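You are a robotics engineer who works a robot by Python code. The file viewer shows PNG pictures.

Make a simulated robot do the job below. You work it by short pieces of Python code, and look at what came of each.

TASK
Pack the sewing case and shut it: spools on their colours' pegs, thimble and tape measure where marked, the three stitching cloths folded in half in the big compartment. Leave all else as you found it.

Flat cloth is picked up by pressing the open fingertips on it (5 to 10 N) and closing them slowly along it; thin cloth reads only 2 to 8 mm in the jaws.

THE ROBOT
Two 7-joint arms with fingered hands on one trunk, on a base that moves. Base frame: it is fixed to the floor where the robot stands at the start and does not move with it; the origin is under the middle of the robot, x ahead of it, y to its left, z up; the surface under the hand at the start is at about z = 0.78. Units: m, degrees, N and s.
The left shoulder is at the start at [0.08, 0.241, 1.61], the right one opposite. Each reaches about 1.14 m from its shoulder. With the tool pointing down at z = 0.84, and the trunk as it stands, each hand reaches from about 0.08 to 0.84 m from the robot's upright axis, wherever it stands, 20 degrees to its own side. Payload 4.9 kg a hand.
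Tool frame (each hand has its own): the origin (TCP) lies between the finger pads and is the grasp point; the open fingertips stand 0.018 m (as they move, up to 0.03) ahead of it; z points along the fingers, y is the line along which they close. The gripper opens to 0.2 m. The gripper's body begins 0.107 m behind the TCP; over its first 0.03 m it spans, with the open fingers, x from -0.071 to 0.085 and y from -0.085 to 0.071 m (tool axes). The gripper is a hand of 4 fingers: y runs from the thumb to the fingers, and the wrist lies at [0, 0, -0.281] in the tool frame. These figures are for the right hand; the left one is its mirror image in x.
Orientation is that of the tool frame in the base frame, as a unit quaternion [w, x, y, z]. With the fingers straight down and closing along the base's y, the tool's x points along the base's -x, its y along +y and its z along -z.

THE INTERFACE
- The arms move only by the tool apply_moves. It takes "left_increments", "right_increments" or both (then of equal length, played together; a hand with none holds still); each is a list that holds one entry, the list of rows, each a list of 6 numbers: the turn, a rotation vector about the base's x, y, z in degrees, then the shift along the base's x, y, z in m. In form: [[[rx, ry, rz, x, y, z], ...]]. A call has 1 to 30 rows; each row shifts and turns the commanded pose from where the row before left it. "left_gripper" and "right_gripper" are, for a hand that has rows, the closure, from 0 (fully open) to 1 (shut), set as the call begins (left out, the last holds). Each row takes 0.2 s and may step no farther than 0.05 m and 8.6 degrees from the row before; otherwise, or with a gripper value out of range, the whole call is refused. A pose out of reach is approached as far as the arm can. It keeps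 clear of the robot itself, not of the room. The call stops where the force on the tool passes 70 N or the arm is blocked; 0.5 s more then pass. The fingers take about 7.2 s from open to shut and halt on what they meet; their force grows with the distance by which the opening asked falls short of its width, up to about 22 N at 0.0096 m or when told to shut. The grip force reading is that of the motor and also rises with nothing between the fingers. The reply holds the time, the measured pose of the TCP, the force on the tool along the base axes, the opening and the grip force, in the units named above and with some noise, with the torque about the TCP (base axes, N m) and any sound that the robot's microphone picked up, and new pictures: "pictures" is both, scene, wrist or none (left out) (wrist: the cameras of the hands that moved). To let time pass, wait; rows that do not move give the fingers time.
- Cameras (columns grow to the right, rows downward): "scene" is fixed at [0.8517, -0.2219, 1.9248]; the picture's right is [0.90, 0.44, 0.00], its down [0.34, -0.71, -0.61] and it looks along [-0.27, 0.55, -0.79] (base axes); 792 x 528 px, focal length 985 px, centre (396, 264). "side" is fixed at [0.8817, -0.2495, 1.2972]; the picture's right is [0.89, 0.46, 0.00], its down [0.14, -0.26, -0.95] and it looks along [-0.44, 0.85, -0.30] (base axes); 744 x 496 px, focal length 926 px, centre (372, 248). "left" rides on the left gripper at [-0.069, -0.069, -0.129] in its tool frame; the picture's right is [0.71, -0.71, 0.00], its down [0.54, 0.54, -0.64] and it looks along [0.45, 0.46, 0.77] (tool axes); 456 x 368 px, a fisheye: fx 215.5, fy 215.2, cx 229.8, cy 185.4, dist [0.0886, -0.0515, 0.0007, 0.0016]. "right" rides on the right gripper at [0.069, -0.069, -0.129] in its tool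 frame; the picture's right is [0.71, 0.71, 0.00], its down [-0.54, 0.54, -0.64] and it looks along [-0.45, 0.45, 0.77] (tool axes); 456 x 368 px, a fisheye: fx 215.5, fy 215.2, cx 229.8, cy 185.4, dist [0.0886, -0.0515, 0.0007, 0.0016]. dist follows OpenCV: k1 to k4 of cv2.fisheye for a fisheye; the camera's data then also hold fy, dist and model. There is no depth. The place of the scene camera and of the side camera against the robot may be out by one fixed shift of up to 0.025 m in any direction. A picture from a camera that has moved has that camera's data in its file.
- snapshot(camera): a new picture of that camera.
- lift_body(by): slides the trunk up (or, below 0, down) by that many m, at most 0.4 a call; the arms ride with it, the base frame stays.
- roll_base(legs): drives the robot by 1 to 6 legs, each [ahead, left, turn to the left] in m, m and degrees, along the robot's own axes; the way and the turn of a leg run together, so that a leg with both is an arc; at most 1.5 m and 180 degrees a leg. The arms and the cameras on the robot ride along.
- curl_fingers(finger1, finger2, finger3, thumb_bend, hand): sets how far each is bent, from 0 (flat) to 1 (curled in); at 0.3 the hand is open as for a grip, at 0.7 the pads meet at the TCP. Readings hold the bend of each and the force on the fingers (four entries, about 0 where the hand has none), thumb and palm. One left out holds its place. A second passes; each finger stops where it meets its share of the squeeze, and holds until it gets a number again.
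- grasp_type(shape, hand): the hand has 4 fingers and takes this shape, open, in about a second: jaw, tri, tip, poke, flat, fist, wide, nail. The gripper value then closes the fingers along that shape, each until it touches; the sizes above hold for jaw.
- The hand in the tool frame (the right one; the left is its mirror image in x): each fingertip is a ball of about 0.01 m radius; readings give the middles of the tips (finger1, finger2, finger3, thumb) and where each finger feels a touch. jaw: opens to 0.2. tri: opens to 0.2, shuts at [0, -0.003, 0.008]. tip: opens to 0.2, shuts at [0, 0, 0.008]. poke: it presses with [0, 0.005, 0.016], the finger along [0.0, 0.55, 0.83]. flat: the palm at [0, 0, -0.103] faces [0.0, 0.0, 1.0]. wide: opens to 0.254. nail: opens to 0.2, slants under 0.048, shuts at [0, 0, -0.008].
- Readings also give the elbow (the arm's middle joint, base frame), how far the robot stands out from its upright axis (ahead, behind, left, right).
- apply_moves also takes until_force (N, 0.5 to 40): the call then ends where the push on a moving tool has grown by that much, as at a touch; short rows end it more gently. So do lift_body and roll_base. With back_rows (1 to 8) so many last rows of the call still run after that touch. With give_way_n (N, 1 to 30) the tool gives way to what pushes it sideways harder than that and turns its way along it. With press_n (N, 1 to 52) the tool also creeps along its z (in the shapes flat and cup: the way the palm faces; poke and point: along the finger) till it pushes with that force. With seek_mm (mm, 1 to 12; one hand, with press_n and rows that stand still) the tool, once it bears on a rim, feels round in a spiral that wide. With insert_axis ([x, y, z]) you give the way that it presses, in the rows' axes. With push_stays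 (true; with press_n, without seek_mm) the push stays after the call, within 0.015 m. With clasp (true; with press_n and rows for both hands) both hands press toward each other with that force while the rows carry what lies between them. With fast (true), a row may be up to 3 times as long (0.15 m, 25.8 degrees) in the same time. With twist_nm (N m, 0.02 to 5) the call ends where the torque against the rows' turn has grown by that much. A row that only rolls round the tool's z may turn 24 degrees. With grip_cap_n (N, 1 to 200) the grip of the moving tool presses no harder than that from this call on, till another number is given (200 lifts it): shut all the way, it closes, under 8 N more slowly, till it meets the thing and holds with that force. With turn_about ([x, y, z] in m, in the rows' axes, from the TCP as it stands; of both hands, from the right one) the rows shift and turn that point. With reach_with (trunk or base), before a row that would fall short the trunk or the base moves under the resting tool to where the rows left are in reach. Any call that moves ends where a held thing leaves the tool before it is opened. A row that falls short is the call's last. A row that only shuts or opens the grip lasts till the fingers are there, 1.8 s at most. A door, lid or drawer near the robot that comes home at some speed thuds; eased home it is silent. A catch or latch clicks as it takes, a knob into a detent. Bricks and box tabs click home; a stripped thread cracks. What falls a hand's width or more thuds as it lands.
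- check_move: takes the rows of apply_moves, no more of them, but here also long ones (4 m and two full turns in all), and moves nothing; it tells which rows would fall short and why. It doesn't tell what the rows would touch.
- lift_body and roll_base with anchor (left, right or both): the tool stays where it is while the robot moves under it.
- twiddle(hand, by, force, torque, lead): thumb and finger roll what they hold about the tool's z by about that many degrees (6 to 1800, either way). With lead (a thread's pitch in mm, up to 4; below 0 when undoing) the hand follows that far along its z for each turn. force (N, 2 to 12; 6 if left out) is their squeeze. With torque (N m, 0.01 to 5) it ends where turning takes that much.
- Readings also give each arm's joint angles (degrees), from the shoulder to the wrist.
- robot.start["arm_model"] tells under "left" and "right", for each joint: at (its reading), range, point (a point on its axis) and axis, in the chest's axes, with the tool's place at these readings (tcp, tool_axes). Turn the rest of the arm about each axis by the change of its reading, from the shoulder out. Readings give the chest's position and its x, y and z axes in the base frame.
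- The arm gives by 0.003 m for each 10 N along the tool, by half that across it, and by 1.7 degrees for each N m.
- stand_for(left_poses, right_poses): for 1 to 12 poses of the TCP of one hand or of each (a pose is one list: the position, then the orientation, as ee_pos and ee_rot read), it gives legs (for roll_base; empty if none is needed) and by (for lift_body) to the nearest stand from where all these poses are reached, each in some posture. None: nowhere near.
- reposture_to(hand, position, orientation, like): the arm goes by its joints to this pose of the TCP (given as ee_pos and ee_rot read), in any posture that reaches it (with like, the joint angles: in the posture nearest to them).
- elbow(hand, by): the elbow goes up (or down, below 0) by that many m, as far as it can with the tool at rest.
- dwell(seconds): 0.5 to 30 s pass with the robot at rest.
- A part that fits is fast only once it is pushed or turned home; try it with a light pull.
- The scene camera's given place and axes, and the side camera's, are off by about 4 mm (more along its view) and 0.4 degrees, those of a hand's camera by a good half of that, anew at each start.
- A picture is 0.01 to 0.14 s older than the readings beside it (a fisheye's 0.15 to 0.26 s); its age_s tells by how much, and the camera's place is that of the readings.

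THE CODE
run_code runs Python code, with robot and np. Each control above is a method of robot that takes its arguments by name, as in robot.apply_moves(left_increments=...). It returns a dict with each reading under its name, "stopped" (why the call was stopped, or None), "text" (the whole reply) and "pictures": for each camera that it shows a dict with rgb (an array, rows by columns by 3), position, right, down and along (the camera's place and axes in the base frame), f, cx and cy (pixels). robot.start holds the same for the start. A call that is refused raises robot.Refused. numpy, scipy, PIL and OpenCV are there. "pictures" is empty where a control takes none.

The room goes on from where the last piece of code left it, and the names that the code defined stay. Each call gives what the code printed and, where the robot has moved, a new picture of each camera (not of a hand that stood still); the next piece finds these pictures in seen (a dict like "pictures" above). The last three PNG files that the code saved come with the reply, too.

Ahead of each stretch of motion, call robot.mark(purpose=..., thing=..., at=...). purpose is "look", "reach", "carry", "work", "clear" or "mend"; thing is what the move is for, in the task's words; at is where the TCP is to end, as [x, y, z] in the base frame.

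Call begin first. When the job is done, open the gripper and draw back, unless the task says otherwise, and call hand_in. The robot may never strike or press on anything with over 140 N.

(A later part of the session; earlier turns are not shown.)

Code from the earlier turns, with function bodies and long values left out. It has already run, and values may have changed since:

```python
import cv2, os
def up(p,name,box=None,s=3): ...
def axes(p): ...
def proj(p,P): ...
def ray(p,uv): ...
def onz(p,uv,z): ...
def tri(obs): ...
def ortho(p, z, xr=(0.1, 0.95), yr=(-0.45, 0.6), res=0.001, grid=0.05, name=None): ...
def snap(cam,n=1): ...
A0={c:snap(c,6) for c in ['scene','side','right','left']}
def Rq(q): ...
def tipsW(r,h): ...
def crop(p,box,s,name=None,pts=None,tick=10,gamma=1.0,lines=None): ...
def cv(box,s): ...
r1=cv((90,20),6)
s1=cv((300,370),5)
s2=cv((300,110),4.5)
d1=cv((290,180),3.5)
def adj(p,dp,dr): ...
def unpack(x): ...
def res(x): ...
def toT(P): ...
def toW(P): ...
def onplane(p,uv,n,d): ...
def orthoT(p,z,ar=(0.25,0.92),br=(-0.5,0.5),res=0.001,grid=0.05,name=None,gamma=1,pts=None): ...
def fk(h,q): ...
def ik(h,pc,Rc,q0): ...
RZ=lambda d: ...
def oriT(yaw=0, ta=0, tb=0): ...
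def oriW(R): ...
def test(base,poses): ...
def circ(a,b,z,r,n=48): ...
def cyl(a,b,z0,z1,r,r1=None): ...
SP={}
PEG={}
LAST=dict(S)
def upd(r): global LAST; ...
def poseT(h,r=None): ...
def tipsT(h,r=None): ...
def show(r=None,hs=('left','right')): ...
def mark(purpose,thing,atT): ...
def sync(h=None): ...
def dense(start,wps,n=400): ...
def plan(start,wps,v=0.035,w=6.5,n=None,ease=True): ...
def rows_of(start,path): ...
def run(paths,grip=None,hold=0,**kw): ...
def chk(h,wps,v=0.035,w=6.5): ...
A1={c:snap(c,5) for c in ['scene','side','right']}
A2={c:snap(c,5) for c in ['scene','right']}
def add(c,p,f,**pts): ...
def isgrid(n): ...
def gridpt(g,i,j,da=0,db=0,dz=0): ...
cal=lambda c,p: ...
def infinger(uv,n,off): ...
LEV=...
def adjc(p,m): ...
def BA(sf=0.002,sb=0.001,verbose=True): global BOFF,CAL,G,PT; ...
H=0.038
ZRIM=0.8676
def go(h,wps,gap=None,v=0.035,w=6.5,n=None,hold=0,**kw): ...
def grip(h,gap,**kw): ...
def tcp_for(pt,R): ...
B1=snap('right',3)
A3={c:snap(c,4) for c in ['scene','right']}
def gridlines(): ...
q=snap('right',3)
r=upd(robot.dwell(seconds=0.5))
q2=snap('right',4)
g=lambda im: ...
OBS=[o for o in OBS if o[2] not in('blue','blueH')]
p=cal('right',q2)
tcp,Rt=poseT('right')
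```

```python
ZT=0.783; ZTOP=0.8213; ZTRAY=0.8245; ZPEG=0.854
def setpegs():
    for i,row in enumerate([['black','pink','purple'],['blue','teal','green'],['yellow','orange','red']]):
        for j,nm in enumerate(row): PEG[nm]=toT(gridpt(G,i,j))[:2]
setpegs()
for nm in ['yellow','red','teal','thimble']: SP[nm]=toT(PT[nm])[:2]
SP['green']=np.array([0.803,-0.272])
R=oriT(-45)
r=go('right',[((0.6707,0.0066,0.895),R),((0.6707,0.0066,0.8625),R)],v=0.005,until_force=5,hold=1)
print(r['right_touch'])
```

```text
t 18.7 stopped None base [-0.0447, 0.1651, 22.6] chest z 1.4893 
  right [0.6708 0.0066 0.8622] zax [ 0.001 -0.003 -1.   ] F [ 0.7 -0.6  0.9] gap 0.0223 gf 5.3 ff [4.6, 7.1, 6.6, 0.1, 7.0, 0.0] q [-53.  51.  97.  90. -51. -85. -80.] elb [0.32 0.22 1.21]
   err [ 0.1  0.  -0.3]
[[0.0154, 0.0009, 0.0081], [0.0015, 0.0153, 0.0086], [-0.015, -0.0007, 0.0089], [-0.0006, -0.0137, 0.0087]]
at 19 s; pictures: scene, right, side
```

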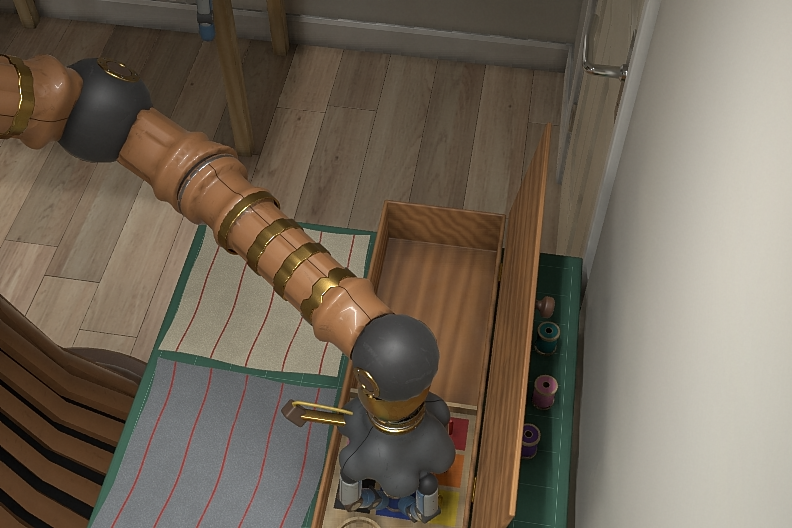

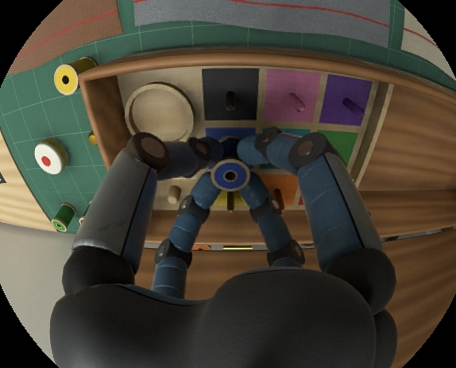

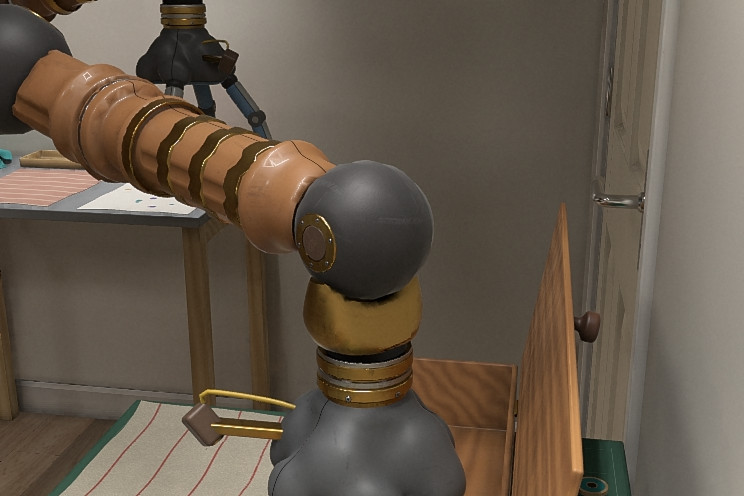

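```python
A4={c:snap(c,4) for c in ['right']}; R4=dict(LAST)
p=cal('right',q2); g6=cv((130,50),6)
print('back wall foot',toT(onz(p,g6(260,826),ZTRAY)),'front foot',toT(onz(p,g6(600,50),ZTRAY)),'right foot',toT(onz(p,g6(70,300),ZTRAY)))
print('inner top corner',toT(onz(p,cv((50,30),6)(383,232),ZRIM)))
print('back rim in/out',toT(onz(p,g6(540,975),ZRIM)),toT(onz(p,g6(540,996),ZRIM)))
X_,e=tri([(p,g6(645,1011)),(cal('scene',A0['scene']),s1(872,598)),(cal('right',A1['right']),cv((130,70),7)(585,1125)),(cal('right',A0['right']),r1(770,995))]); print('hinge',toT(X_),e)
X_,e=tri([(cal('right',A0['right']),r1(483,891)),(cal('right',A1['right']),cv((130,70),7)(160,992)),(cal('right',A3['right']),cv((130,70),6)(120,905))]); print('lid low corner',toT(X_),e)
print('lid low edge far',toT(tri([(cal('scene',A0['scene']),s2(941,468)),(cal('side',A0['side']),d1(808,650))])[0]))
print('ring',toT(onz(p,g6(248,308),ZTRAY+0.005)), [np.linalg.norm(onz(p,g6(*uv),ZTRAY+0.005)-onz(p,g6(248,308),ZTRAY+0.005)) for uv in [(95,305),(402,310),(75,305),(425,310)]])
crop(A4['right'],(100,20,330,270),5.5,'a.png',None,10,0.7);
```

```text
back wall foot [ 0.7531 -0.069   0.8245] front foot [0.5962 0.0061 0.8245] right foot [ 0.6336 -0.0855  0.8245]
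inner top corner [ 0.5914 -0.0866  0.8676]
back rim in/out [ 0.7539 -0.0053  0.8676] [ 0.7599 -0.0055  0.8676]
hinge [0.761  0.0141 0.8705] [array([-0.8,  0. ]), array([0.3, 0.3]), array([0.8, 0.2]), array([-0.1, -0.1])]
lid low corner [ 0.7628 -0.09    0.8744] [array([-0.4, -0.3]), array([0.3, 0.5]), array([ 0.1, -0.3])]
lid low edge far [0.7605 0.438  0.8671]
ring [ 0.6358 -0.0522  0.8295] [np.float64(0.02683936740712998), np.float64(0.025896926127029447), np.float64(0.030470128029714227), np.float64(0.029701986776264233)]
at 19 s; pictures: a.png
```

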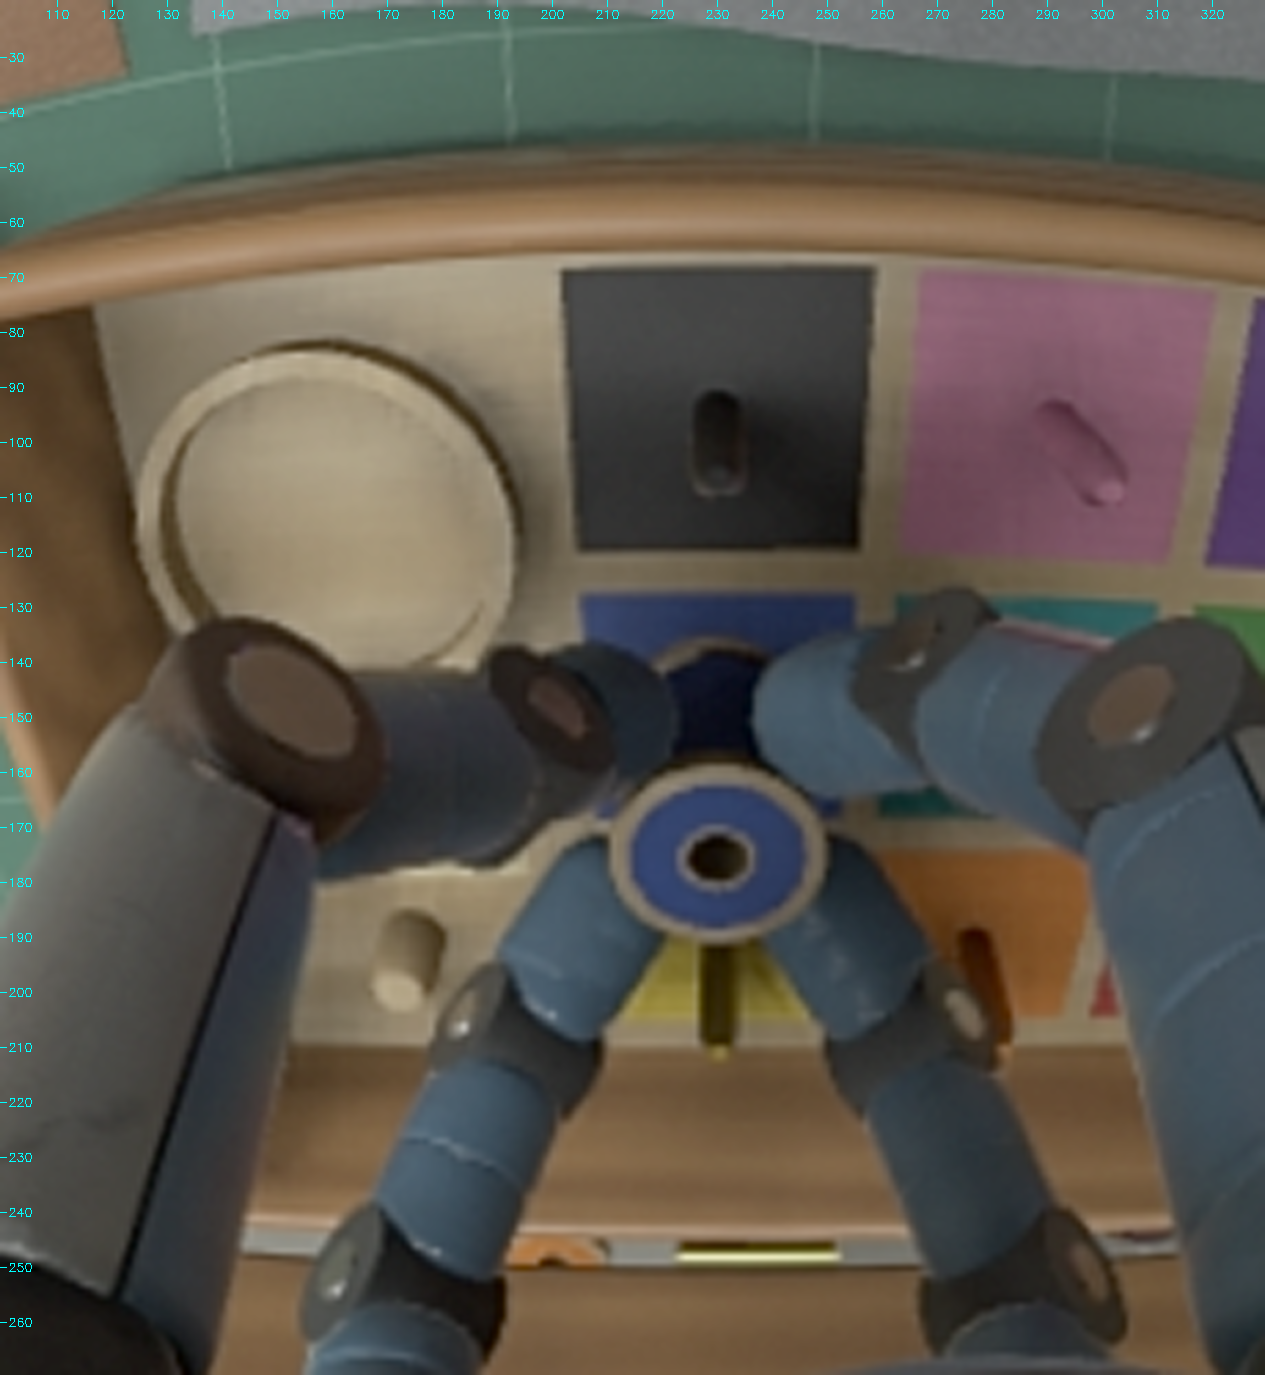

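```python
pA4=cal('right',A4['right']); g55=cv((100,20),5.5)
SP['orange']=toT(onz(pA4,g55(551,1265),ZTOP))[:2]; print('orange',SP['orange'])
SP['black']=toT(onz(cal('right',A0['right']),r1(205,750),ZTOP))[:2]; print('black',SP['black'])
for nm,uv in [('pink',s1(1231,73)),('purple',s1(1142,320))]: SP[nm]=toT(onz(cal('scene',A0['scene']),uv,ZTOP))[:2]
SP['tape']=toT(onz(cal('right',q2),cv((50,30),6)(90,680),0.80))[:2]
print(SP)
print('thimble peg',toT(onz(pA4,g55(415,938),ZTRAY)),toT(tri([(pA4,g55(399,988)),(cal('right',A1['right']),cv((130,70),7)(402,830)),(cal('right',A0['right']),r1(646,782))])[0]))
from scipy.optimize import brentq
def finger(r,z=0.008):
    L1,L2,L3=0.0607,0.0415,0.026; m=np.array([0.0567,-0.1065]); d=np.array([r,z])-m; c=min(np.linalg.norm(d),0.1281)
    def ch(t): return np.array([L1+L2*np.cos(t)+L3*np.cos(1.38*t),L2*np.sin(t)+L3*np.sin(1.38*t)])
    t=brentq(lambda t:np.linalg.norm(ch(t))-c,0,2); v=ch(t); a=np.arctan2(d[0],d[1])+np.arctan2(v[1],v[0])
    u=lambda a:np.array([np.sin(a),np.cos(a)])
    p1=m+L1*u(a); p2=p1+L2*u(a-t); p3=p2+L3*u(a-1.38*t); return m,p1,p2,p3
print(np.round(finger(0.037),4),np.round(finger(0.022),4))
def hand_spheres(rs,h='right',zs=None):
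    out=[]; sx=1 if h=='right' else -1
    for k,(d,r) in enumerate(zip([(sx,0),(0,1),(-sx,0),(0,-1)],rs)):
        J=finger(r,0.008 if zs is None else zs[k])
        for (A,B,ra,rb,n) in [(J[0],J[1],0.012,0.0115,7),(J[1],J[2],0.011,0.0105,6),(J[2],J[3],0.0105,0.0105,5)]:
            for s in np.linspace(0,1,n):
                q=A+(B-A)*s; out.append([d[0]*q[0],d[1]*q[0],q[1],ra+(rb-ra)*s,k])
        for q,rr in [(J[1],0.0135),(J[2],0.012)]: out.append([d[0]*q[0],d[1]*q[0],q[1],rr,k])
    for t in np.linspace(0,2*np.pi,16,endpoint=False):
        out.append([0.049*np.cos(t),0.049*np.sin(t),-0.123,0.02,4]); out.append([0.03*np.cos(t),0.03*np.sin(t),-0.15,0.028,4])
    for z,rr in [(-0.19,0.035),(-0.23,0.04),(-0.281,0.05)]: out.append([0,0,z,rr,5])
    out.append([sx*0.069,-0.069,-0.129,0.024,6])
    return np.array(out)
def sd_box(P,lo,hi):
    c=(np.array(lo)+hi)/2; e=(np.array(hi)-lo)/2; q=np.abs(P-c)-e
    return np.linalg.norm(np.maximum(q,0),axis=1)+np.minimum(q.max(1),0)
def sd_cyl(P,c,r,z0,z1):
    q=np.stack([np.linalg.norm(P[:,:2]-c,axis=1)-r,np.abs(P[:,2]-(z0+z1)/2)-(z1-z0)/2],1)
    return np.linalg.norm(np.maximum(q,0),axis=1)+np.minimum(q.max(1),0)
HINGE=np.array([0.761,0.8705])
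def lidco(P,phi):
    f_=np.radians(phi); d=np.array([-np.cos(f_),np.sin(f_)]); n=np.array([np.sin(f_),np.cos(f_)]); q=P[:,[0,2]]-HINGE
    return np.stack([q@d,P[:,1],q@n],1)
def lidpt(s,b,n_,phi):
    f_=np.radians(phi); q=HINGE+s*np.array([-np.cos(f_),np.sin(f_)])+n_*np.array([np.sin(f_),np.cos(f_)]); return np.array([q[0],b,q[1]])
WALL=0.886
STAND={k:np.array(v) for k,v in SP.items() if k!='blue'}; SEATED={'blue'}
def env(P,phi=100.8,skip=()):
    D={'front':sd_box(P,[0.585,-0.091,0.78],[0.591,0.435,ZRIM]),'back':sd_box(P,[0.7525,-0.091,0.78],[0.7585,0.435,ZRIM]),
       'rwall':sd_box(P,[0.585,-0.091,0.78],[0.7585,-0.0855,ZRIM]),'lwall':sd_box(P,[0.585,0.429,0.78],[0.7585,0.435,ZRIM]),
       'tray':sd_box(P,[0.585,-0.091,0.78],[0.7585,0.14,ZTRAY]),'div':sd_box(P,[0.585,0.137,0.78],[0.7585,0.143,0.84]),'floor':sd_box(P,[0.585,0.14,0.78],[0.7585,0.435,0.79]),
       'lid':sd_box(lidco(P,phi),[0.002,-0.091,-0.003],[0.1855,0.437,0.003]),'knob':sd_box(lidco(P,phi),[0.146,0.16,0.003],[0.176,0.19,0.03]),
       'wall':WALL-P[:,0],'table':sd_box(P,[0.303,-1,0.7],[0.876,0.444,ZT])}
    for k,c in STAND.items(): D[k]=sd_cyl(P,c,*({'tape':(0.025,ZT,0.803),'thimble':(0.01,ZT,0.807)}.get(k,(0.0152,ZT,ZTOP))))
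    for k,c in PEG.items(): D['peg '+k]=sd_cyl(P,c,0.0152,ZTRAY,ZTRAY+H) if k in SEATED else sd_cyl(P,c,0.0035,ZTRAY,ZPEG)
    return {k:v for k,v in D.items() if k not in skip}
def clear(p,R,rs,phi=100.8,skip=(),h='right',top=3,zs=None):
    if np.isscalar(rs): rs=[rs]*4
    Sx=hand_spheres(rs,h,zs); P=np.array(p)+R.apply(Sx[:,:3]); o=[]
    for k,d in env(P,phi,skip).items():
        d=d-Sx[:,3]; i=d.argmin(); o.append((round(float(d[i])*1000,1),k,int(Sx[i,4]),round(float(Sx[i,2]),3)))
    return sorted(o)[:top]
def depth_for(ta,tb,yaw,first=0.0065):
    R=oriT(yaw,ta,tb); return first+max(R.apply(np.array(d)*0.023)[2] for d in [(1,0,0),(0,1,0),(-1,0,0),(0,-1,0)])
for nm,opts in [('yellow',[(-45,0,0),(-45,-15,0),(-45,-15,-8),(45,0,-15),(0,-10,-10),(-45,0,-12)]),('red',[(-45,-15,0),(-45,-14,-14),(45,0,-18),(45,-5,-18)]),('black',[(-45,0,0),(-45,8,0),(-45,-5,0)]),('green',[(-45,0,0),(-45,-5,0)])]:
    for o in opts:
        R=oriT(*o); d=depth_for(o[1],o[2],o[0]); print('pick',nm,o,round(d,4),clear(tcp_for([*SP[nm],ZTOP-d],R),R,0.031,skip=(nm,)))
for nm,opts in [('yellow',[(-45,-15,0),(-45,-20,0),(-45,-15,-8),(-45,-14,-14)]),('black',[(-45,0,0),(-45,6,0),(-45,10,0)])]:
    for o in opts:
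        for ins in [0.008,0.014,0.02]:
            R=oriT(*o); d=depth_for(o[1],o[2],o[0]); print('place',nm,o,ins,clear(tcp_for([*PEG[nm],ZPEG-ins+H-d],R),R,0.0265,skip=('peg '+nm,),top=2))
for nm,opts in [('teal',[-8,-10,-12,-14]),('pink',[-10,-12,-14]),('purple',[0,-3,-6]),('orange',[0,-3,-6,-10])]:
    for ta in opts:
        R=oriT(-45,ta); d=depth_for(ta,0,-45); print('pick',nm,ta,clear(tcp_for([*SP[nm],ZTOP-d],R),R,0.029,phi=10,skip=(nm,)))
```

```text
orange [ 0.8398 -0.0365]
black [ 0.7933 -0.2025]
{'blue': array([ 0.6122, -0.2872]), 'yellow': array([ 0.5931, -0.1423]), 'black': array([ 0.7933, -0.2025]), 'red': array([ 0.7821, -0.142 ]), 'thimble': array([ 0.6657, -0.1427]), 'tape': array([ 0.69  , -0.2346]), 'teal': array([0.8329, 0.2815]), 'pink': array([0.8357, 0.197 ]), 'purple': array([0.8189, 0.1222]), 'green': array([ 0.803, -0.272]), 'orange': array([ 0.8398, -0.0365])}
thimble peg [ 0.7215 -0.0516  0.8245] [ 0.7237 -0.0528  0.8368]
[[ 0.0567 -0.1065]
 [ 0.0733 -0.0481]
 [ 0.0547 -0.011 ]
 [ 0.037   0.008 ]] [[ 0.0567 -0.1065]
 [ 0.0617 -0.046 ]
 [ 0.0403 -0.0105]
 [ 0.022   0.008 ]]
pick yellow (-45, 0, 0) 0.0065 [(-10.1, 'rwall', 1, -0.047), (6.9, 'tray', 1, -0.011), (19.4, 'front', 0, -0.011)]
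pick yellow (-45, -15, 0) 0.0107 [(-5.5, 'rwall', 1, -0.04), (9.1, 'tray', 1, -0.011), (11.4, 'table', 0, 0.008)]
pick yellow (-45, -15, -8) 0.0129 [(3.1, 'rwall', 1, -0.04), (6.2, 'table', 3, 0.008), (13.4, 'tray', 1, -0.011)]
pick yellow (45, 0, -15) 0.0107 [(6.9, 'rwall', 2, -0.047), (11.4, 'table', 0, 0.008), (14.1, 'tray', 2, -0.011)]
pick yellow (0, -10, -10) 0.0105 [(-11.0, 'front', 1, -0.033), (-11.0, 'rwall', 1, -0.033), (1.9, 'tray', 1, -0.006)]
pick yellow (-45, 0, -12) 0.0099 [(3.4, 'rwall', 1, -0.047), (12.6, 'tray', 1, -0.011), (13.4, 'table', 2, 0.008)]
pick red (-45, -15, 0) 0.0107 [(-12.3, 'lid', 4, -0.123), (-11.4, 'rwall', 0, -0.047), (2.4, 'tray', 0, -0.025)]
pick red (-45, -14, -14) 0.0143 [(1.8, 'black', 2, -0.011), (1.8, 'rwall', 0, -0.047), (3.0, 'table', 3, 0.008)]
pick red (45, 0, -18) 0.0115 [(4.8, 'black', 3, -0.011), (9.5, 'table', 0, 0.008), (10.1, 'rwall', 1, -0.047)]
pick red (45, -5, -18) 0.0129 [(3.5, 'black', 3, -0.011), (6.2, 'table', 0, 0.008), (7.7, 'rwall', 1, -0.047)]
pick black (-45, 0, 0) 0.0065 [(10.9, 'red', 0, -0.001), (18.2, 'green', 2, -0.011), (21.3, 'table', 0, 0.008)]
pick black (-45, 8, 0) 0.0088 [(2.4, 'wall', 5, -0.281), (10.5, 'red', 0, -0.001), (16.0, 'table', 1, 0.008)]
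pick black (-45, -5, 0) 0.0079 [(10.1, 'red', 0, -0.011), (18.0, 'green', 2, -0.011), (18.0, 'table', 0, 0.008)]
pick green (-45, 0, 0) 0.0065 [(14.0, 'wall', 4, -0.123), (18.2, 'black', 0, -0.011), (21.3, 'table', 0, 0.008)]
pick green (-45, -5, 0) 0.0079 [(17.6, 'black', 0, -0.011), (18.0, 'table', 0, 0.008), (25.6, 'wall', 4, -0.123)]
place yellow (-45, -15, 0) 0.008 [(4.2, 'lid', 1, -0.011), (6.4, 'back', 1, 0.008)]
place yellow (-45, -15, 0) 0.014 [(3.1, 'lid', 1, -0.011), (3.5, 'back', 1, 0.008)]
place yellow (-45, -15, 0) 0.02 [(1.4, 'back', 1, 0.003), (1.9, 'lid', 1, -0.011)]
place yellow (-45, -20, 0) 0.008 [(6.7, 'lid', 1, -0.011), (6.9, 'back', 1, 0.008)]
place yellow (-45, -20, 0) 0.014 [(4.0, 'back', 1, 0.008), (5.5, 'lid', 1, -0.011)]
place yellow (-45, -20, 0) 0.02 [(2.4, 'back', 1, 0.003), (4.4, 'lid', 1, -0.011)]
place yellow (-45, -15, -8) 0.008 [(2.3, 'lid', 2, -0.011), (3.6, 'back', 2, 0.008)]
place yellow (-45, -15, -8) 0.014 [(1.2, 'lid', 2, -0.011), (1.3, 'back', 2, 0.003)]
place yellow (-45, -15, -8) 0.02 [(-1.0, 'back', 2, -0.001), (0.1, 'lid', 2, -0.011)]
place yellow (-45, -14, -14) 0.008 [(-0.7, 'lid', 2, -0.046), (1.8, 'back', 2, 0.003)]
place yellow (-45, -14, -14) 0.014 [(-1.8, 'lid', 2, -0.046), (-0.9, 'back', 2, -0.001)]
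place yellow (-45, -14, -14) 0.02 [(-3.5, 'back', 2, -0.006), (-2.9, 'lid', 2, -0.046)]
place black (-45, 0, 0) 0.008 [(4.7, 'front', 0, 0.008), (15.5, 'peg blue', 1, 0.008)]
place black (-45, 0, 0) 0.014 [(1.4, 'front', 0, 0.003), (12.5, 'peg blue', 1, 0.008)]
place black (-45, 0, 0) 0.02 [(-1.8, 'front', 0, 0.003), (10.9, 'peg blue', 1, 0.008)]
place black (-45, 6, 0) 0.008 [(5.0, 'front', 0, 0.008), (13.6, 'peg blue', 1, 0.008)]
place black (-45, 6, 0) 0.014 [(1.9, 'front', 0, 0.008), (11.4, 'peg blue', 1, 0.008)]
place black (-45, 6, 0) 0.02 [(-1.0, 'front', 0, 0.003), (9.9, 'peg blue', 1, 0.003)]
place black (-45, 10, 0) 0.008 [(5.2, 'front', 0, 0.008), (12.7, 'peg blue', 1, 0.008)]
place black (-45, 10, 0) 0.014 [(2.1, 'front', 0, 0.008), (10.6, 'peg blue', 1, 0.003)]
place black (-45, 10, 0) 0.02 [(-0.4, 'front', 0, 0.003), (9.4, 'peg blue', 1, -0.001)]
pick teal -8 [(-0.0, 'wall', 1, -0.047), (6.0, 'back', 0, -0.047), (7.1, 'lid', 0, -0.057)]
pick teal -10 [(2.1, 'wall', 1, -0.047), (4.3, 'back', 0, -0.047), (4.6, 'lid', 0, -0.067)]
pick teal -12 [(2.0, 'lid', 0, -0.067), (2.8, 'back', 0, -0.047), (4.3, 'wall', 1, -0.047)]
pick teal -14 [(-0.2, 'lid', 0, -0.067), (1.3, 'back', 0, -0.047), (6.6, 'wall', 1, -0.047)]
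pick pink -10 [(-0.7, 'wall', 1, -0.047), (7.2, 'back', 0, -0.047), (7.4, 'lid', 0, -0.067)]
pick pink -12 [(1.5, 'wall', 1, -0.047), (4.8, 'lid', 0, -0.067), (5.7, 'back', 0, -0.047)]
pick pink -14 [(2.7, 'lid', 0, -0.067), (3.7, 'wall', 1, -0.047), (4.2, 'back', 0, -0.047)]
pick purple 0 [(-1.9, 'wall', 4, -0.123), (-1.3, 'lid', 0, -0.047), (-0.7, 'back', 0, -0.047)]
pick purple -3 [(-3.6, 'back', 0, -0.047), (-3.5, 'lid', 0, -0.047), (5.0, 'wall', 4, -0.123)]
pick purple -6 [(-6.3, 'back', 0, -0.047), (-5.1, 'lid', 0, -0.057), (11.8, 'wall', 1, -0.047)]
pick orange 0 [(-22.8, 'wall', 4, -0.123), (19.3, 'lid', 0, -0.047), (20.1, 'back', 0, -0.047)]
pick orange -3 [(-15.9, 'wall', 4, -0.123), (17.1, 'lid', 0, -0.047), (17.3, 'back', 0, -0.047)]
pick orange -6 [(-9.1, 'wall', 1, -0.047), (14.6, 'back', 0, -0.047), (14.7, 'rwall', 3, -0.047)]
pick orange -10 [(-4.8, 'wall', 1, -0.047), (11.3, 'back', 0, -0.047), (11.3, 'rwall', 3, -0.047)]
at 19 s; pictures: none, as the robot has not moved
```

```python
def pathclear(h,wps,rs,phi=100.8,skip=(),held=None,start=None):
    st=start or poseT(h); path=plan(st,wps,0.008,2,ease=False); best=[]
    for i,(p,R) in enumerate(path):
        c=clear(p,R,rs,phi,skip,h,1)[0]; best.append((c,np.round(p,3).tolist()))
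        if held is not None:
            c0=p+R.apply(held[0]); t=np.linspace(0,2*np.pi,12,endpoint=False); P=np.vstack([c0+np.stack([held[1]*np.cos(t),held[1]*np.sin(t),np.full(12,-z)],1) for z in (0,held[2])])
            if i>2:
                for k,d in env(P,phi,skip).items(): best.append(((round(float(d.min())*1000,1),k,'held'),np.round(p,3).tolist()))
    o={}
    for c,p in sorted(best,key=lambda x:x[0][0]): o.setdefault((c[1],c[2]=='held'),(c,p))
    return list(o.values())[:4]
def find_hole(p,PT_,rad=9):
    uv=proj(p,toW(PT_)); g=p['rgb'].astype(float).max(2); u0,v0=int(round(uv[0])),int(round(uv[1]))
    sub=g[v0-rad:v0+rad+1,u0-rad:u0+rad+1]; sm=cv2.GaussianBlur(sub,(0,0),1.0)
    yy,xx=np.mgrid[-rad:rad+1,-rad:rad+1]
    thr=sm.min()+0.4*(np.percentile(sm,85)-sm.min())
    n,lab=cv2.connectedComponents((sub<thr).astype(np.uint8),connectivity=4); best=None
    for k in range(1,n):
        m=lab==k
        if m.sum()<4: continue
        c=np.array([xx[m].mean()+u0,yy[m].mean()+v0]); edge=m[0].any() or m[-1].any() or m[:,0].any() or m[:,-1].any()
        sc=np.linalg.norm(c-uv)+(20 if edge else 0)
        if best is None or sc<best[0]: best=(sc,c,m.sum())
    return best[1],best[2]
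def look_spool(nm,name='a.png',rad=9):
    p=cal('right',snap('right',3)); uv,n=find_hole(p,[*SP[nm],ZTOP-0.0005],rad); q=toT(onz(p,uv,ZTOP-0.0005))[:2]
    print(nm,'seen at',q,'shift',np.round((q-SP[nm])*1000,1),'area',n)
    u,v=int(uv[0]),int(uv[1]); crop(p,(max(u-70,0),max(v-55,0),u+70,v+55),6,name,None,10,0.65,cyl(*q,ZT,ZTOP,0.0152)); return q,p
mark('clear','blue spool',[0.671,0.0066,0.90])
r=grip('right',0.037)
R=oriT(-45); Rg=oriT(-45,-4); d=depth_for(-4,0,-45,0.007)
tg=tcp_for([*SP['green'],ZTOP-d],Rg)
W=[((0.671,0.004,0.895),R),((0.675,-0.09,0.92),R),((0.735,-0.22,0.905),oriT(-45,-2)),(tg+[-0.004,0,0.05],Rg)]
print(pathclear('right',W,0.031,skip=('peg blue',)))
mark('reach','green spool',tg)
r=go('right',W,gap=0.044,hold=2)
q,pg_=look_spool('green')
```

```text
t 19.9 stopped None base [-0.0447, 0.1651, 22.6] chest z 1.4893 
  right [0.6706 0.0065 0.8624] zax [ 0.001 -0.003 -1.   ] F [ 0.  -0.9  0.9] gap 0.0367 gf 0.1 ff [0.0, 0.0, 0.0, 0.0, 0.0, 0.0] q [-53.  51.  97.  90. -51. -85. -80.] elb [0.32 0.22 1.21]
   tips [[0.0273, -0.0001, 0.0086], [0.0007, 0.0279, 0.0096], [-0.0287, -0.0008, 0.0084], [0.0013, -0.0297, 0.0081]]
[((20.3, 'peg pink', 0, -0.011), [0.671, 0.006, 0.87]), ((22.5, 'lid', 1, -0.047), [0.696, -0.157, 0.916]), ((24.4, 'peg black', 0, 0.008), [0.671, 0.006, 0.878]), ((27.3, 'wall', 4, -0.123), [0.798, -0.272, 0.871])]
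t 23.0 stopped None base [-0.0447, 0.1651, 22.6] chest z 1.4901 
  right [ 0.7981 -0.2717  0.8711] zax [ 0.066  0.005 -0.998] F [-2.  -0.3  0.9] gap 0.0433 gf 0.0 ff [0.0, 0.0, 0.0, 0.1, 0.0, 0.1] q [ -9.  56.  81.  61. -52. -78. -92.] elb [ 0.47 -0.    1.24]
   err [-0.4  0.3 -0. ]
green seen at [ 0.805  -0.2716] shift [2.  0.4] area 40
at 23 s; pictures: scene, right, side, a.png
```

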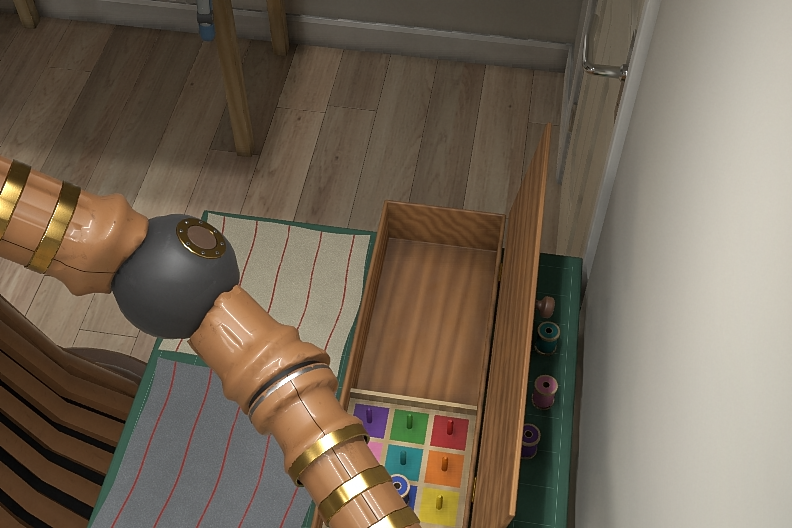

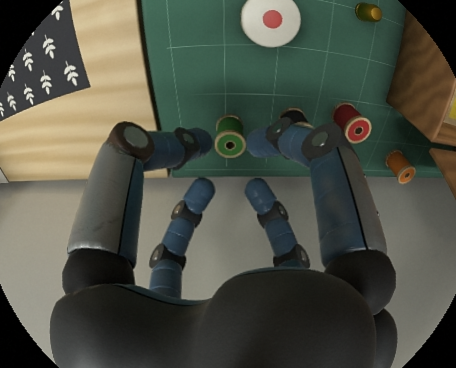

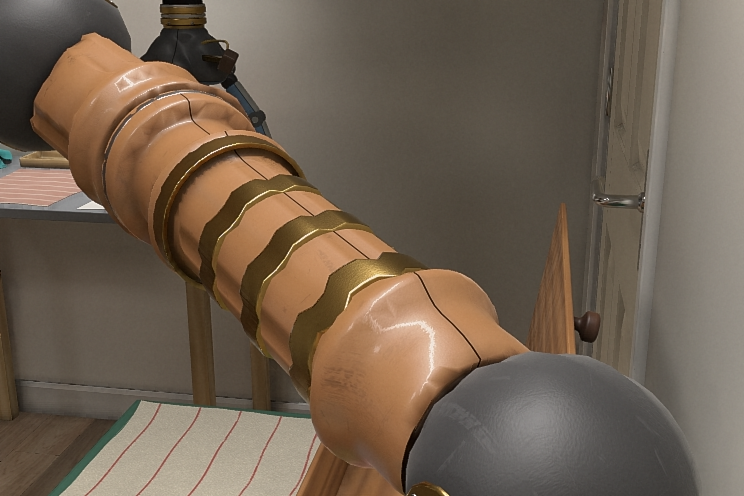

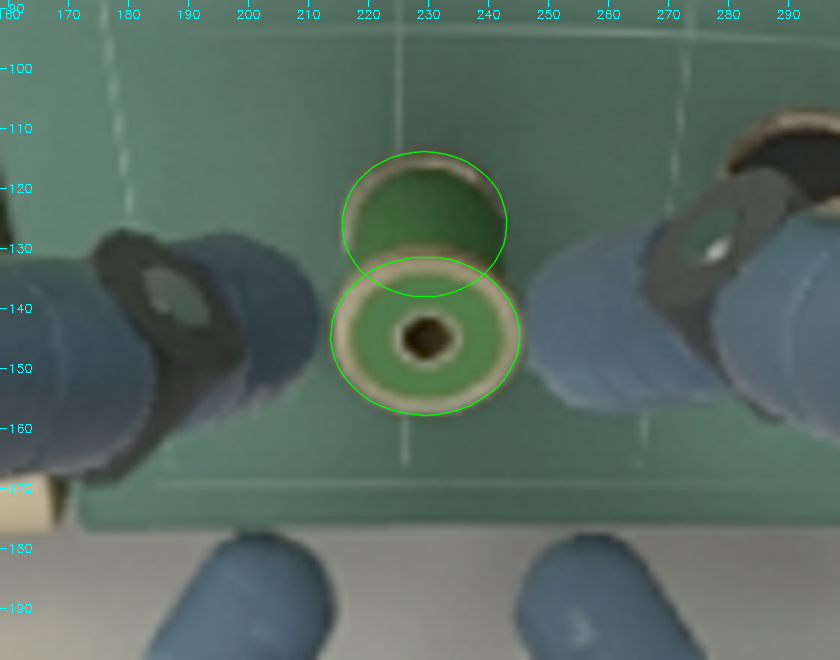

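```python
SP['green']=q; P5=pg_
for nm in ['orange','red']:
    uv,n=find_hole(P5,[*SP[nm],ZTOP-0.0005],8); print(nm,uv,n,toT(onz(P5,uv,ZTOP-0.0005)))
crop(P5,(320,70,456,220),7,'b.png',None,10,0.65,cyl(*SP['orange'],ZT,ZTOP,0.0152)+cyl(*SP['red'],ZT,ZTOP,0.0152))
HELD={}
def take(nm,R,d,v=0.02,via=()):
    tg=tcp_for([*SP[nm],ZTOP-d],R)
    r=go('right',list(via)+[(tg,R)],v=v)
    r=grip('right',0.0,grip_cap_n=8)
    p=cal('right',snap('right',3)); tcp,Rt=poseT('right')
    uv,n=find_hole(p,[*SP[nm],ZTOP-0.0005],9); top=toT(onz(p,uv,ZTOP-0.0005)); top[2]=ZTOP
    HELD.update(nm=nm,top=Rt.inv().apply(top-tcp),ax=Rt.inv().apply([0,0,1]),uv=uv,img=p)
    print('   moved by',np.round((top[:2]-SP[nm])*1000,1),'top in tool',HELD['top'],'uv',uv); STAND.pop(nm,None)
    crop(p,(160,110,300,220),6,'c.png',None,10,0.65,cyl(*top[:2],ZT,ZTOP,0.0152))
def tcp_place(nm,R,zbot,off=(0,0)):
    return np.array([PEG[nm][0]+off[0],PEG[nm][1]+off[1],zbot])-R.apply(HELD['top']-HELD['ax']*H)
def look_peg(name='a.png'):
    p=cal('right',snap('right',3)); tcp,Rt=poseT('right'); top=tcp+Rt.apply(HELD['top']); bot=top-Rt.apply(HELD['ax'])*H
    uv,n=find_hole(p,top,9); print('   hole moved px',np.round(uv-HELD['uv'],2),'bottom',bot,'peg',PEG[HELD['nm']])
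    crop(p,(140,60,320,220),6,name,None,10,0.65,gridlines()+[circ(*top,0.0152),circ(*bot,0.0152)]); return p
take('green',Rg,d)
hv=tcp_place('green',Rg,ZPEG+0.014); p0=poseT('right')[0]
W=[(p0+[-0.005,0,0.045],Rg),((0.735,-0.215,0.915),Rg),((0.675,-0.09,0.935),Rg),((0.668,0.06,0.93),Rg),(hv,Rg)]
print(pathclear('right',W,0.023,held=(HELD['top'],0.0152,H)))
mark('carry','green spool',tcp_place('green',Rg,ZTRAY))
r=go('right',W,hold=2)
p=look_peg()
```

```text
orange [406.8462 174.6154] 13 [ 0.8408 -0.0353  0.8208]
red [358.1765 130.4412] 34 [ 0.7835 -0.142   0.8208]
t 24.4 stopped None base [-0.0447, 0.1651, 22.6] chest z 1.4902 
  right [ 0.8047 -0.2718  0.8212] zax [ 0.072 -0.004 -0.997] F [-0.1 -1.8 -0.3] gap 0.0433 gf 0.1 ff [0.0, 0.1, 0.0, 0.1, 0.0, 0.0] q [ -6.  54.  81.  52. -53. -72. -89.] elb [ 0.47 -0.03  1.23]
   err [ 0.3 -0.3  0.1]
t 25.9 stopped None base [-0.0447, 0.1651, 22.6] chest z 1.4902 
  right [ 0.8045 -0.2718  0.8212] zax [ 0.072 -0.004 -0.997] F [ 0.3 -0.8  1.2] gap 0.0241 gf 8.1 ff [6.0, 8.1, 5.8, 0.0, 8.0, 0.1] q [ -6.  54.  81.  53. -53. -72. -89.] elb [ 0.47 -0.03  1.23]
   tips [[0.0232, -0.0007, 0.0078], [0.0003, 0.0232, 0.0075], [-0.0205, -0.0002, 0.0066], [-0.0002, -0.0218, 0.0076]]
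   moved by [0.4 0.7] top in tool [ 0.0001  0.0013 -0.    ] uv [230.3621 173.8103]
[((18.1, 'peg green', 'held'), [0.67, 0.106, 0.906]), ((21.2, 'black', 0, -0.01), [0.804, -0.272, 0.829]), ((22.0, 'wall', 4, -0.123), [0.804, -0.272, 0.837]), ((29.0, 'rwall', 'held'), [0.678, -0.109, 0.934])]
t 29.6 stopped None base [-0.0447, 0.1651, 22.6] chest z 1.4889 
  right [0.6708 0.1065 0.9057] zax [ 0.074  0.002 -0.997] F [-2.1 -1.8  0.5] gap 0.0237 gf 8.2 ff [6.6, 7.9, 5.4, 0.0, 8.4, 0.1] q [-64.  56.  97.  95. -53. -83. -74.] elb [0.27 0.27 1.24]
   err [ 0.3  0.8 -0.2]
   hole moved px [-0.7  -0.67] bottom [0.6717 0.1077 0.8678] peg [0.6712 0.1068]
at 30 s; pictures: scene, right, side, b.png, c.png, a.png
```

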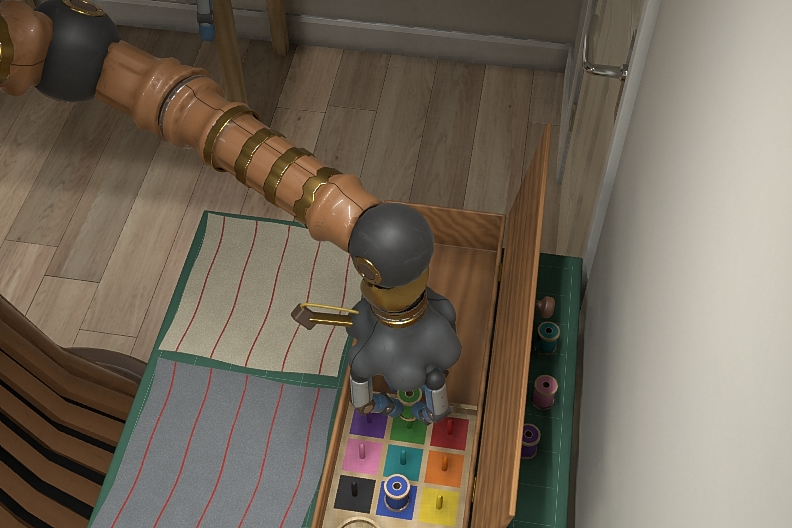

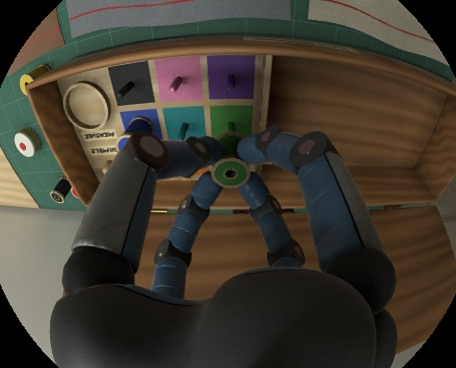

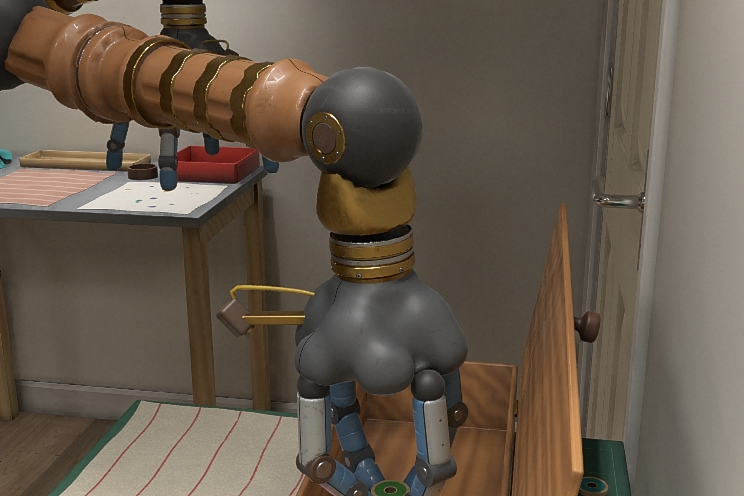

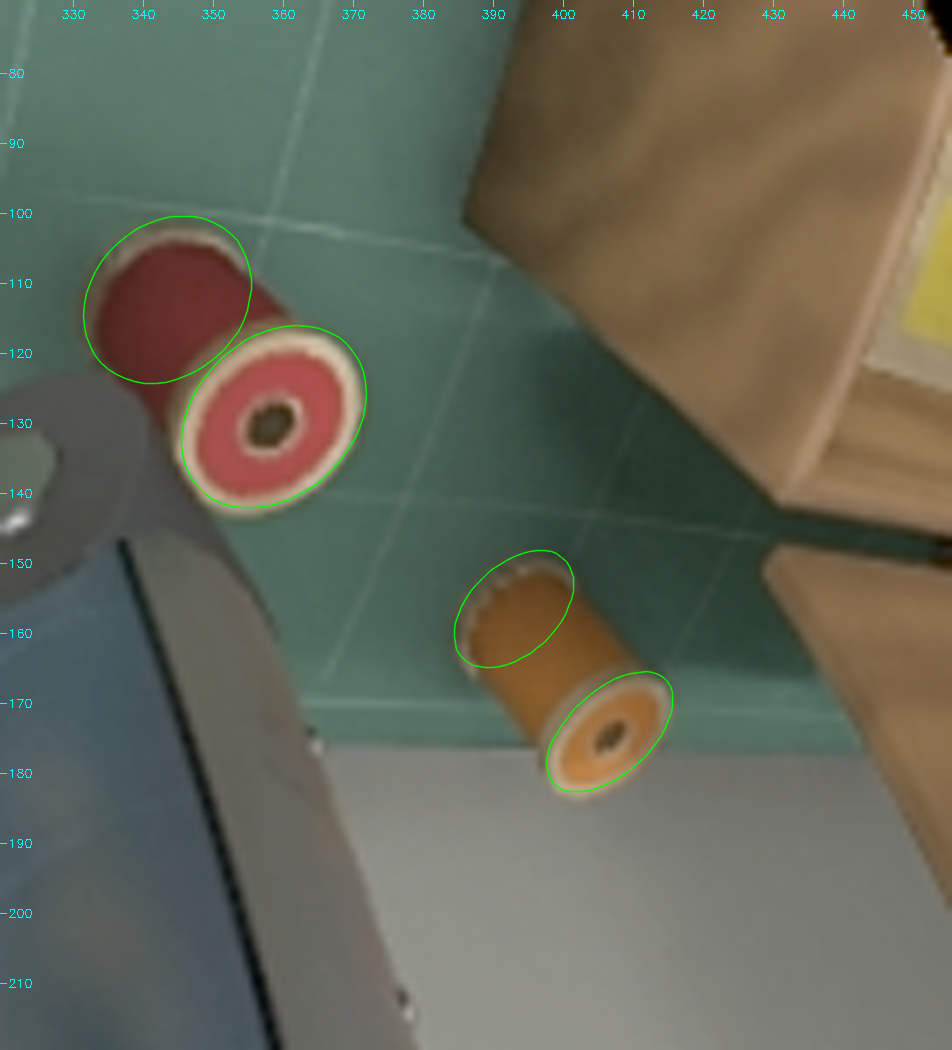

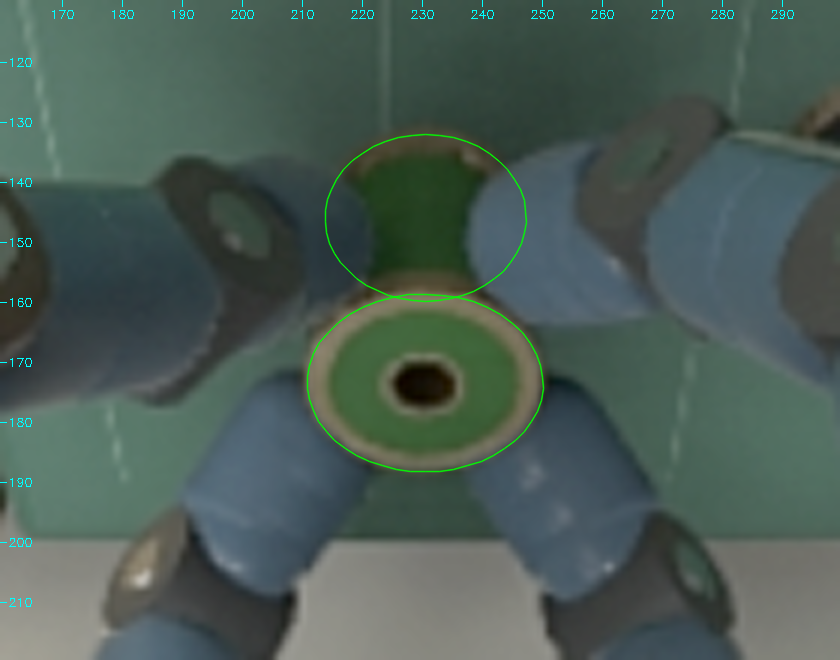

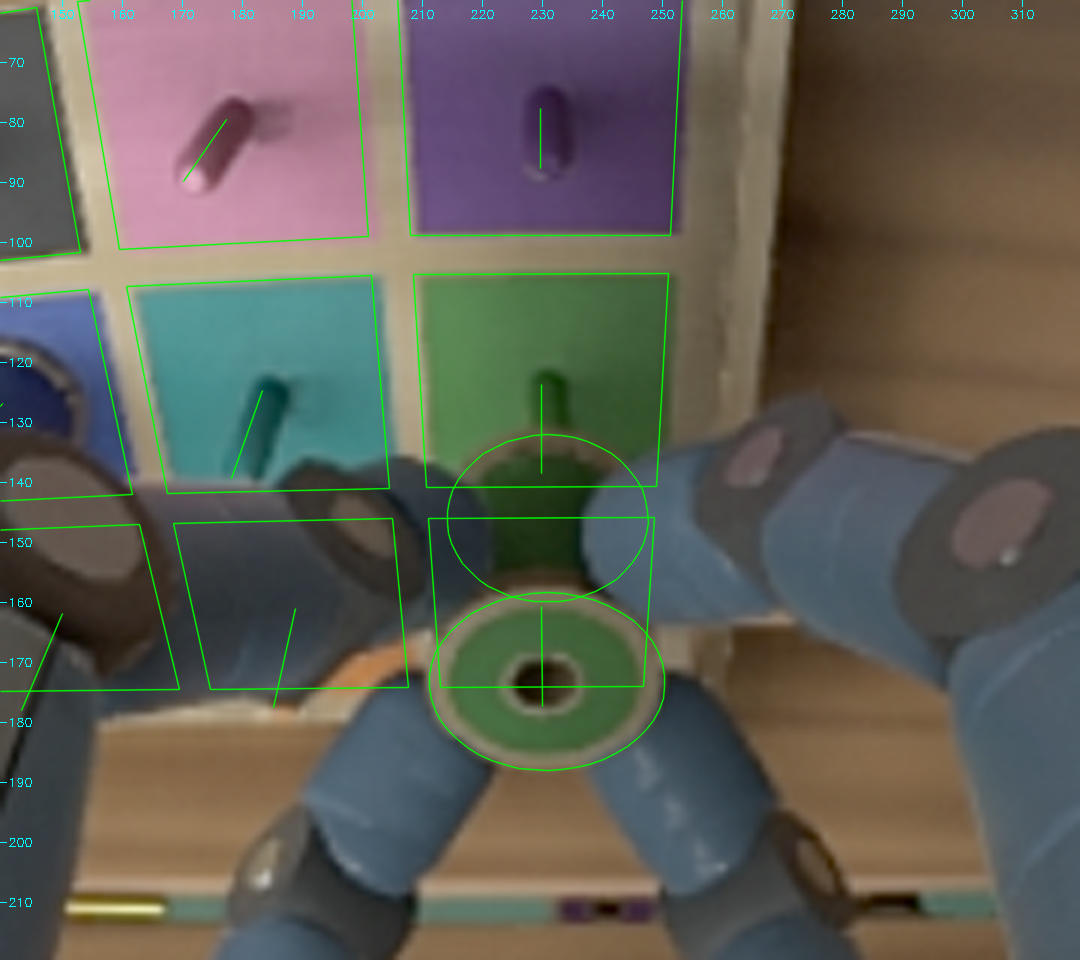

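```python
from scipy.ndimage import map_coordinates
def grid_off(p,near,rad=0.085):
    im=cv2.GaussianBlur(p['rgb'].astype(np.float32),(0,0),0.6); s=G[4]/2; out=[]
    for ax in (0,1):
        pts=[]
        for i in range(3):
            for j in range(3):
                for e in (-s,s):
                    for t in np.linspace(-0.8*s,0.8*s,9):
                        q=toT(gridpt(G,i,j,*((e,t) if ax==0 else (t,e))))
                        if np.linalg.norm(q[:2]-near)<rad: pts.append(q)
        pts=np.array(pts); n=np.eye(3)[ax]; ds=np.arange(-0.003,0.00301,0.0001); sc=[]
        for d in ds:
            val=[]
            for sg in (-0.001,0.001):
                uv=proj(p,toW(pts+n*(d+sg))); val.append(np.stack([map_coordinates(im[...,c],[uv[:,1],uv[:,0]],order=1,mode='nearest') for c in range(3)],1))
            sc.append(np.minimum(np.linalg.norm(val[0]-val[1],axis=1),70))
        sc=np.array(sc); tot=(sc**2).sum(1); out.append(ds[tot.argmax()])
    return np.array(out)
def seat(nm,R,p,zbot,gap=0.037,extra=(0,0),release=True):
    off=grid_off(p,PEG[nm]); tcp,Rt=poseT('right'); top=tcp+Rt.apply(HELD['top'])
    uv,n=find_hole(p,top,9); dd=toT(onz(p,uv,top[2]-0.0005))[:2]-top[:2]
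    print('grid off',off*1000,'spool slip',np.round(dd*1000,1)); o=off-dd+np.array(extra)
    a=tcp_place(nm,R,ZPEG+0.004,o); b=tcp_place(nm,R,zbot,o)
    r=go('right',[(a,R),(b,R)],v=0.005,until_force=5,hold=1)
    return r
r=seat('green',Rg,p,ZTRAY+0.0015)
if not r['stopped']:
    mark('clear','green spool',poseT('right')[0]+[0,0,0.04]); grip('right',0.037); SEATED.add('green')
```

```text
grid off [-0.   1.4] spool slip [-0.5 -0.8]
t 32.2 stopped None base [-0.0447, 0.1651, 22.6] chest z 1.4889 
  right [0.6707 0.1068 0.8642] zax [ 0.07   0.    -0.998] F [-1.3 -0.5 -0.4] gap 0.0237 gf 8.0 ff [6.3, 8.0, 5.4, 0.0, 8.3, 0.1] q [-63.  53.  98.  90. -51. -80. -72.] elb [0.27 0.26 1.22]
   err [-0.3 -1.2  0.3]
t 33.4 stopped None base [-0.0447, 0.1651, 22.6] chest z 1.4889 
  right [0.6707 0.1074 0.864 ] zax [ 0.07   0.    -0.998] F [-0.8 -1.1  1.3] gap 0.0365 gf 0.1 ff [0.0, 0.0, 0.0, 0.0, 0.0, 0.0] q [-63.  53.  98.  90. -51. -80. -72.] elb [0.27 0.26 1.22]
   tips [[0.0277, -0.0003, 0.0088], [-0.0001, 0.0281, 0.0081], [-0.0281, -0.001, 0.0083], [-0.0002, -0.0282, 0.008]]
at 33 s; pictures: scene, right, side
```

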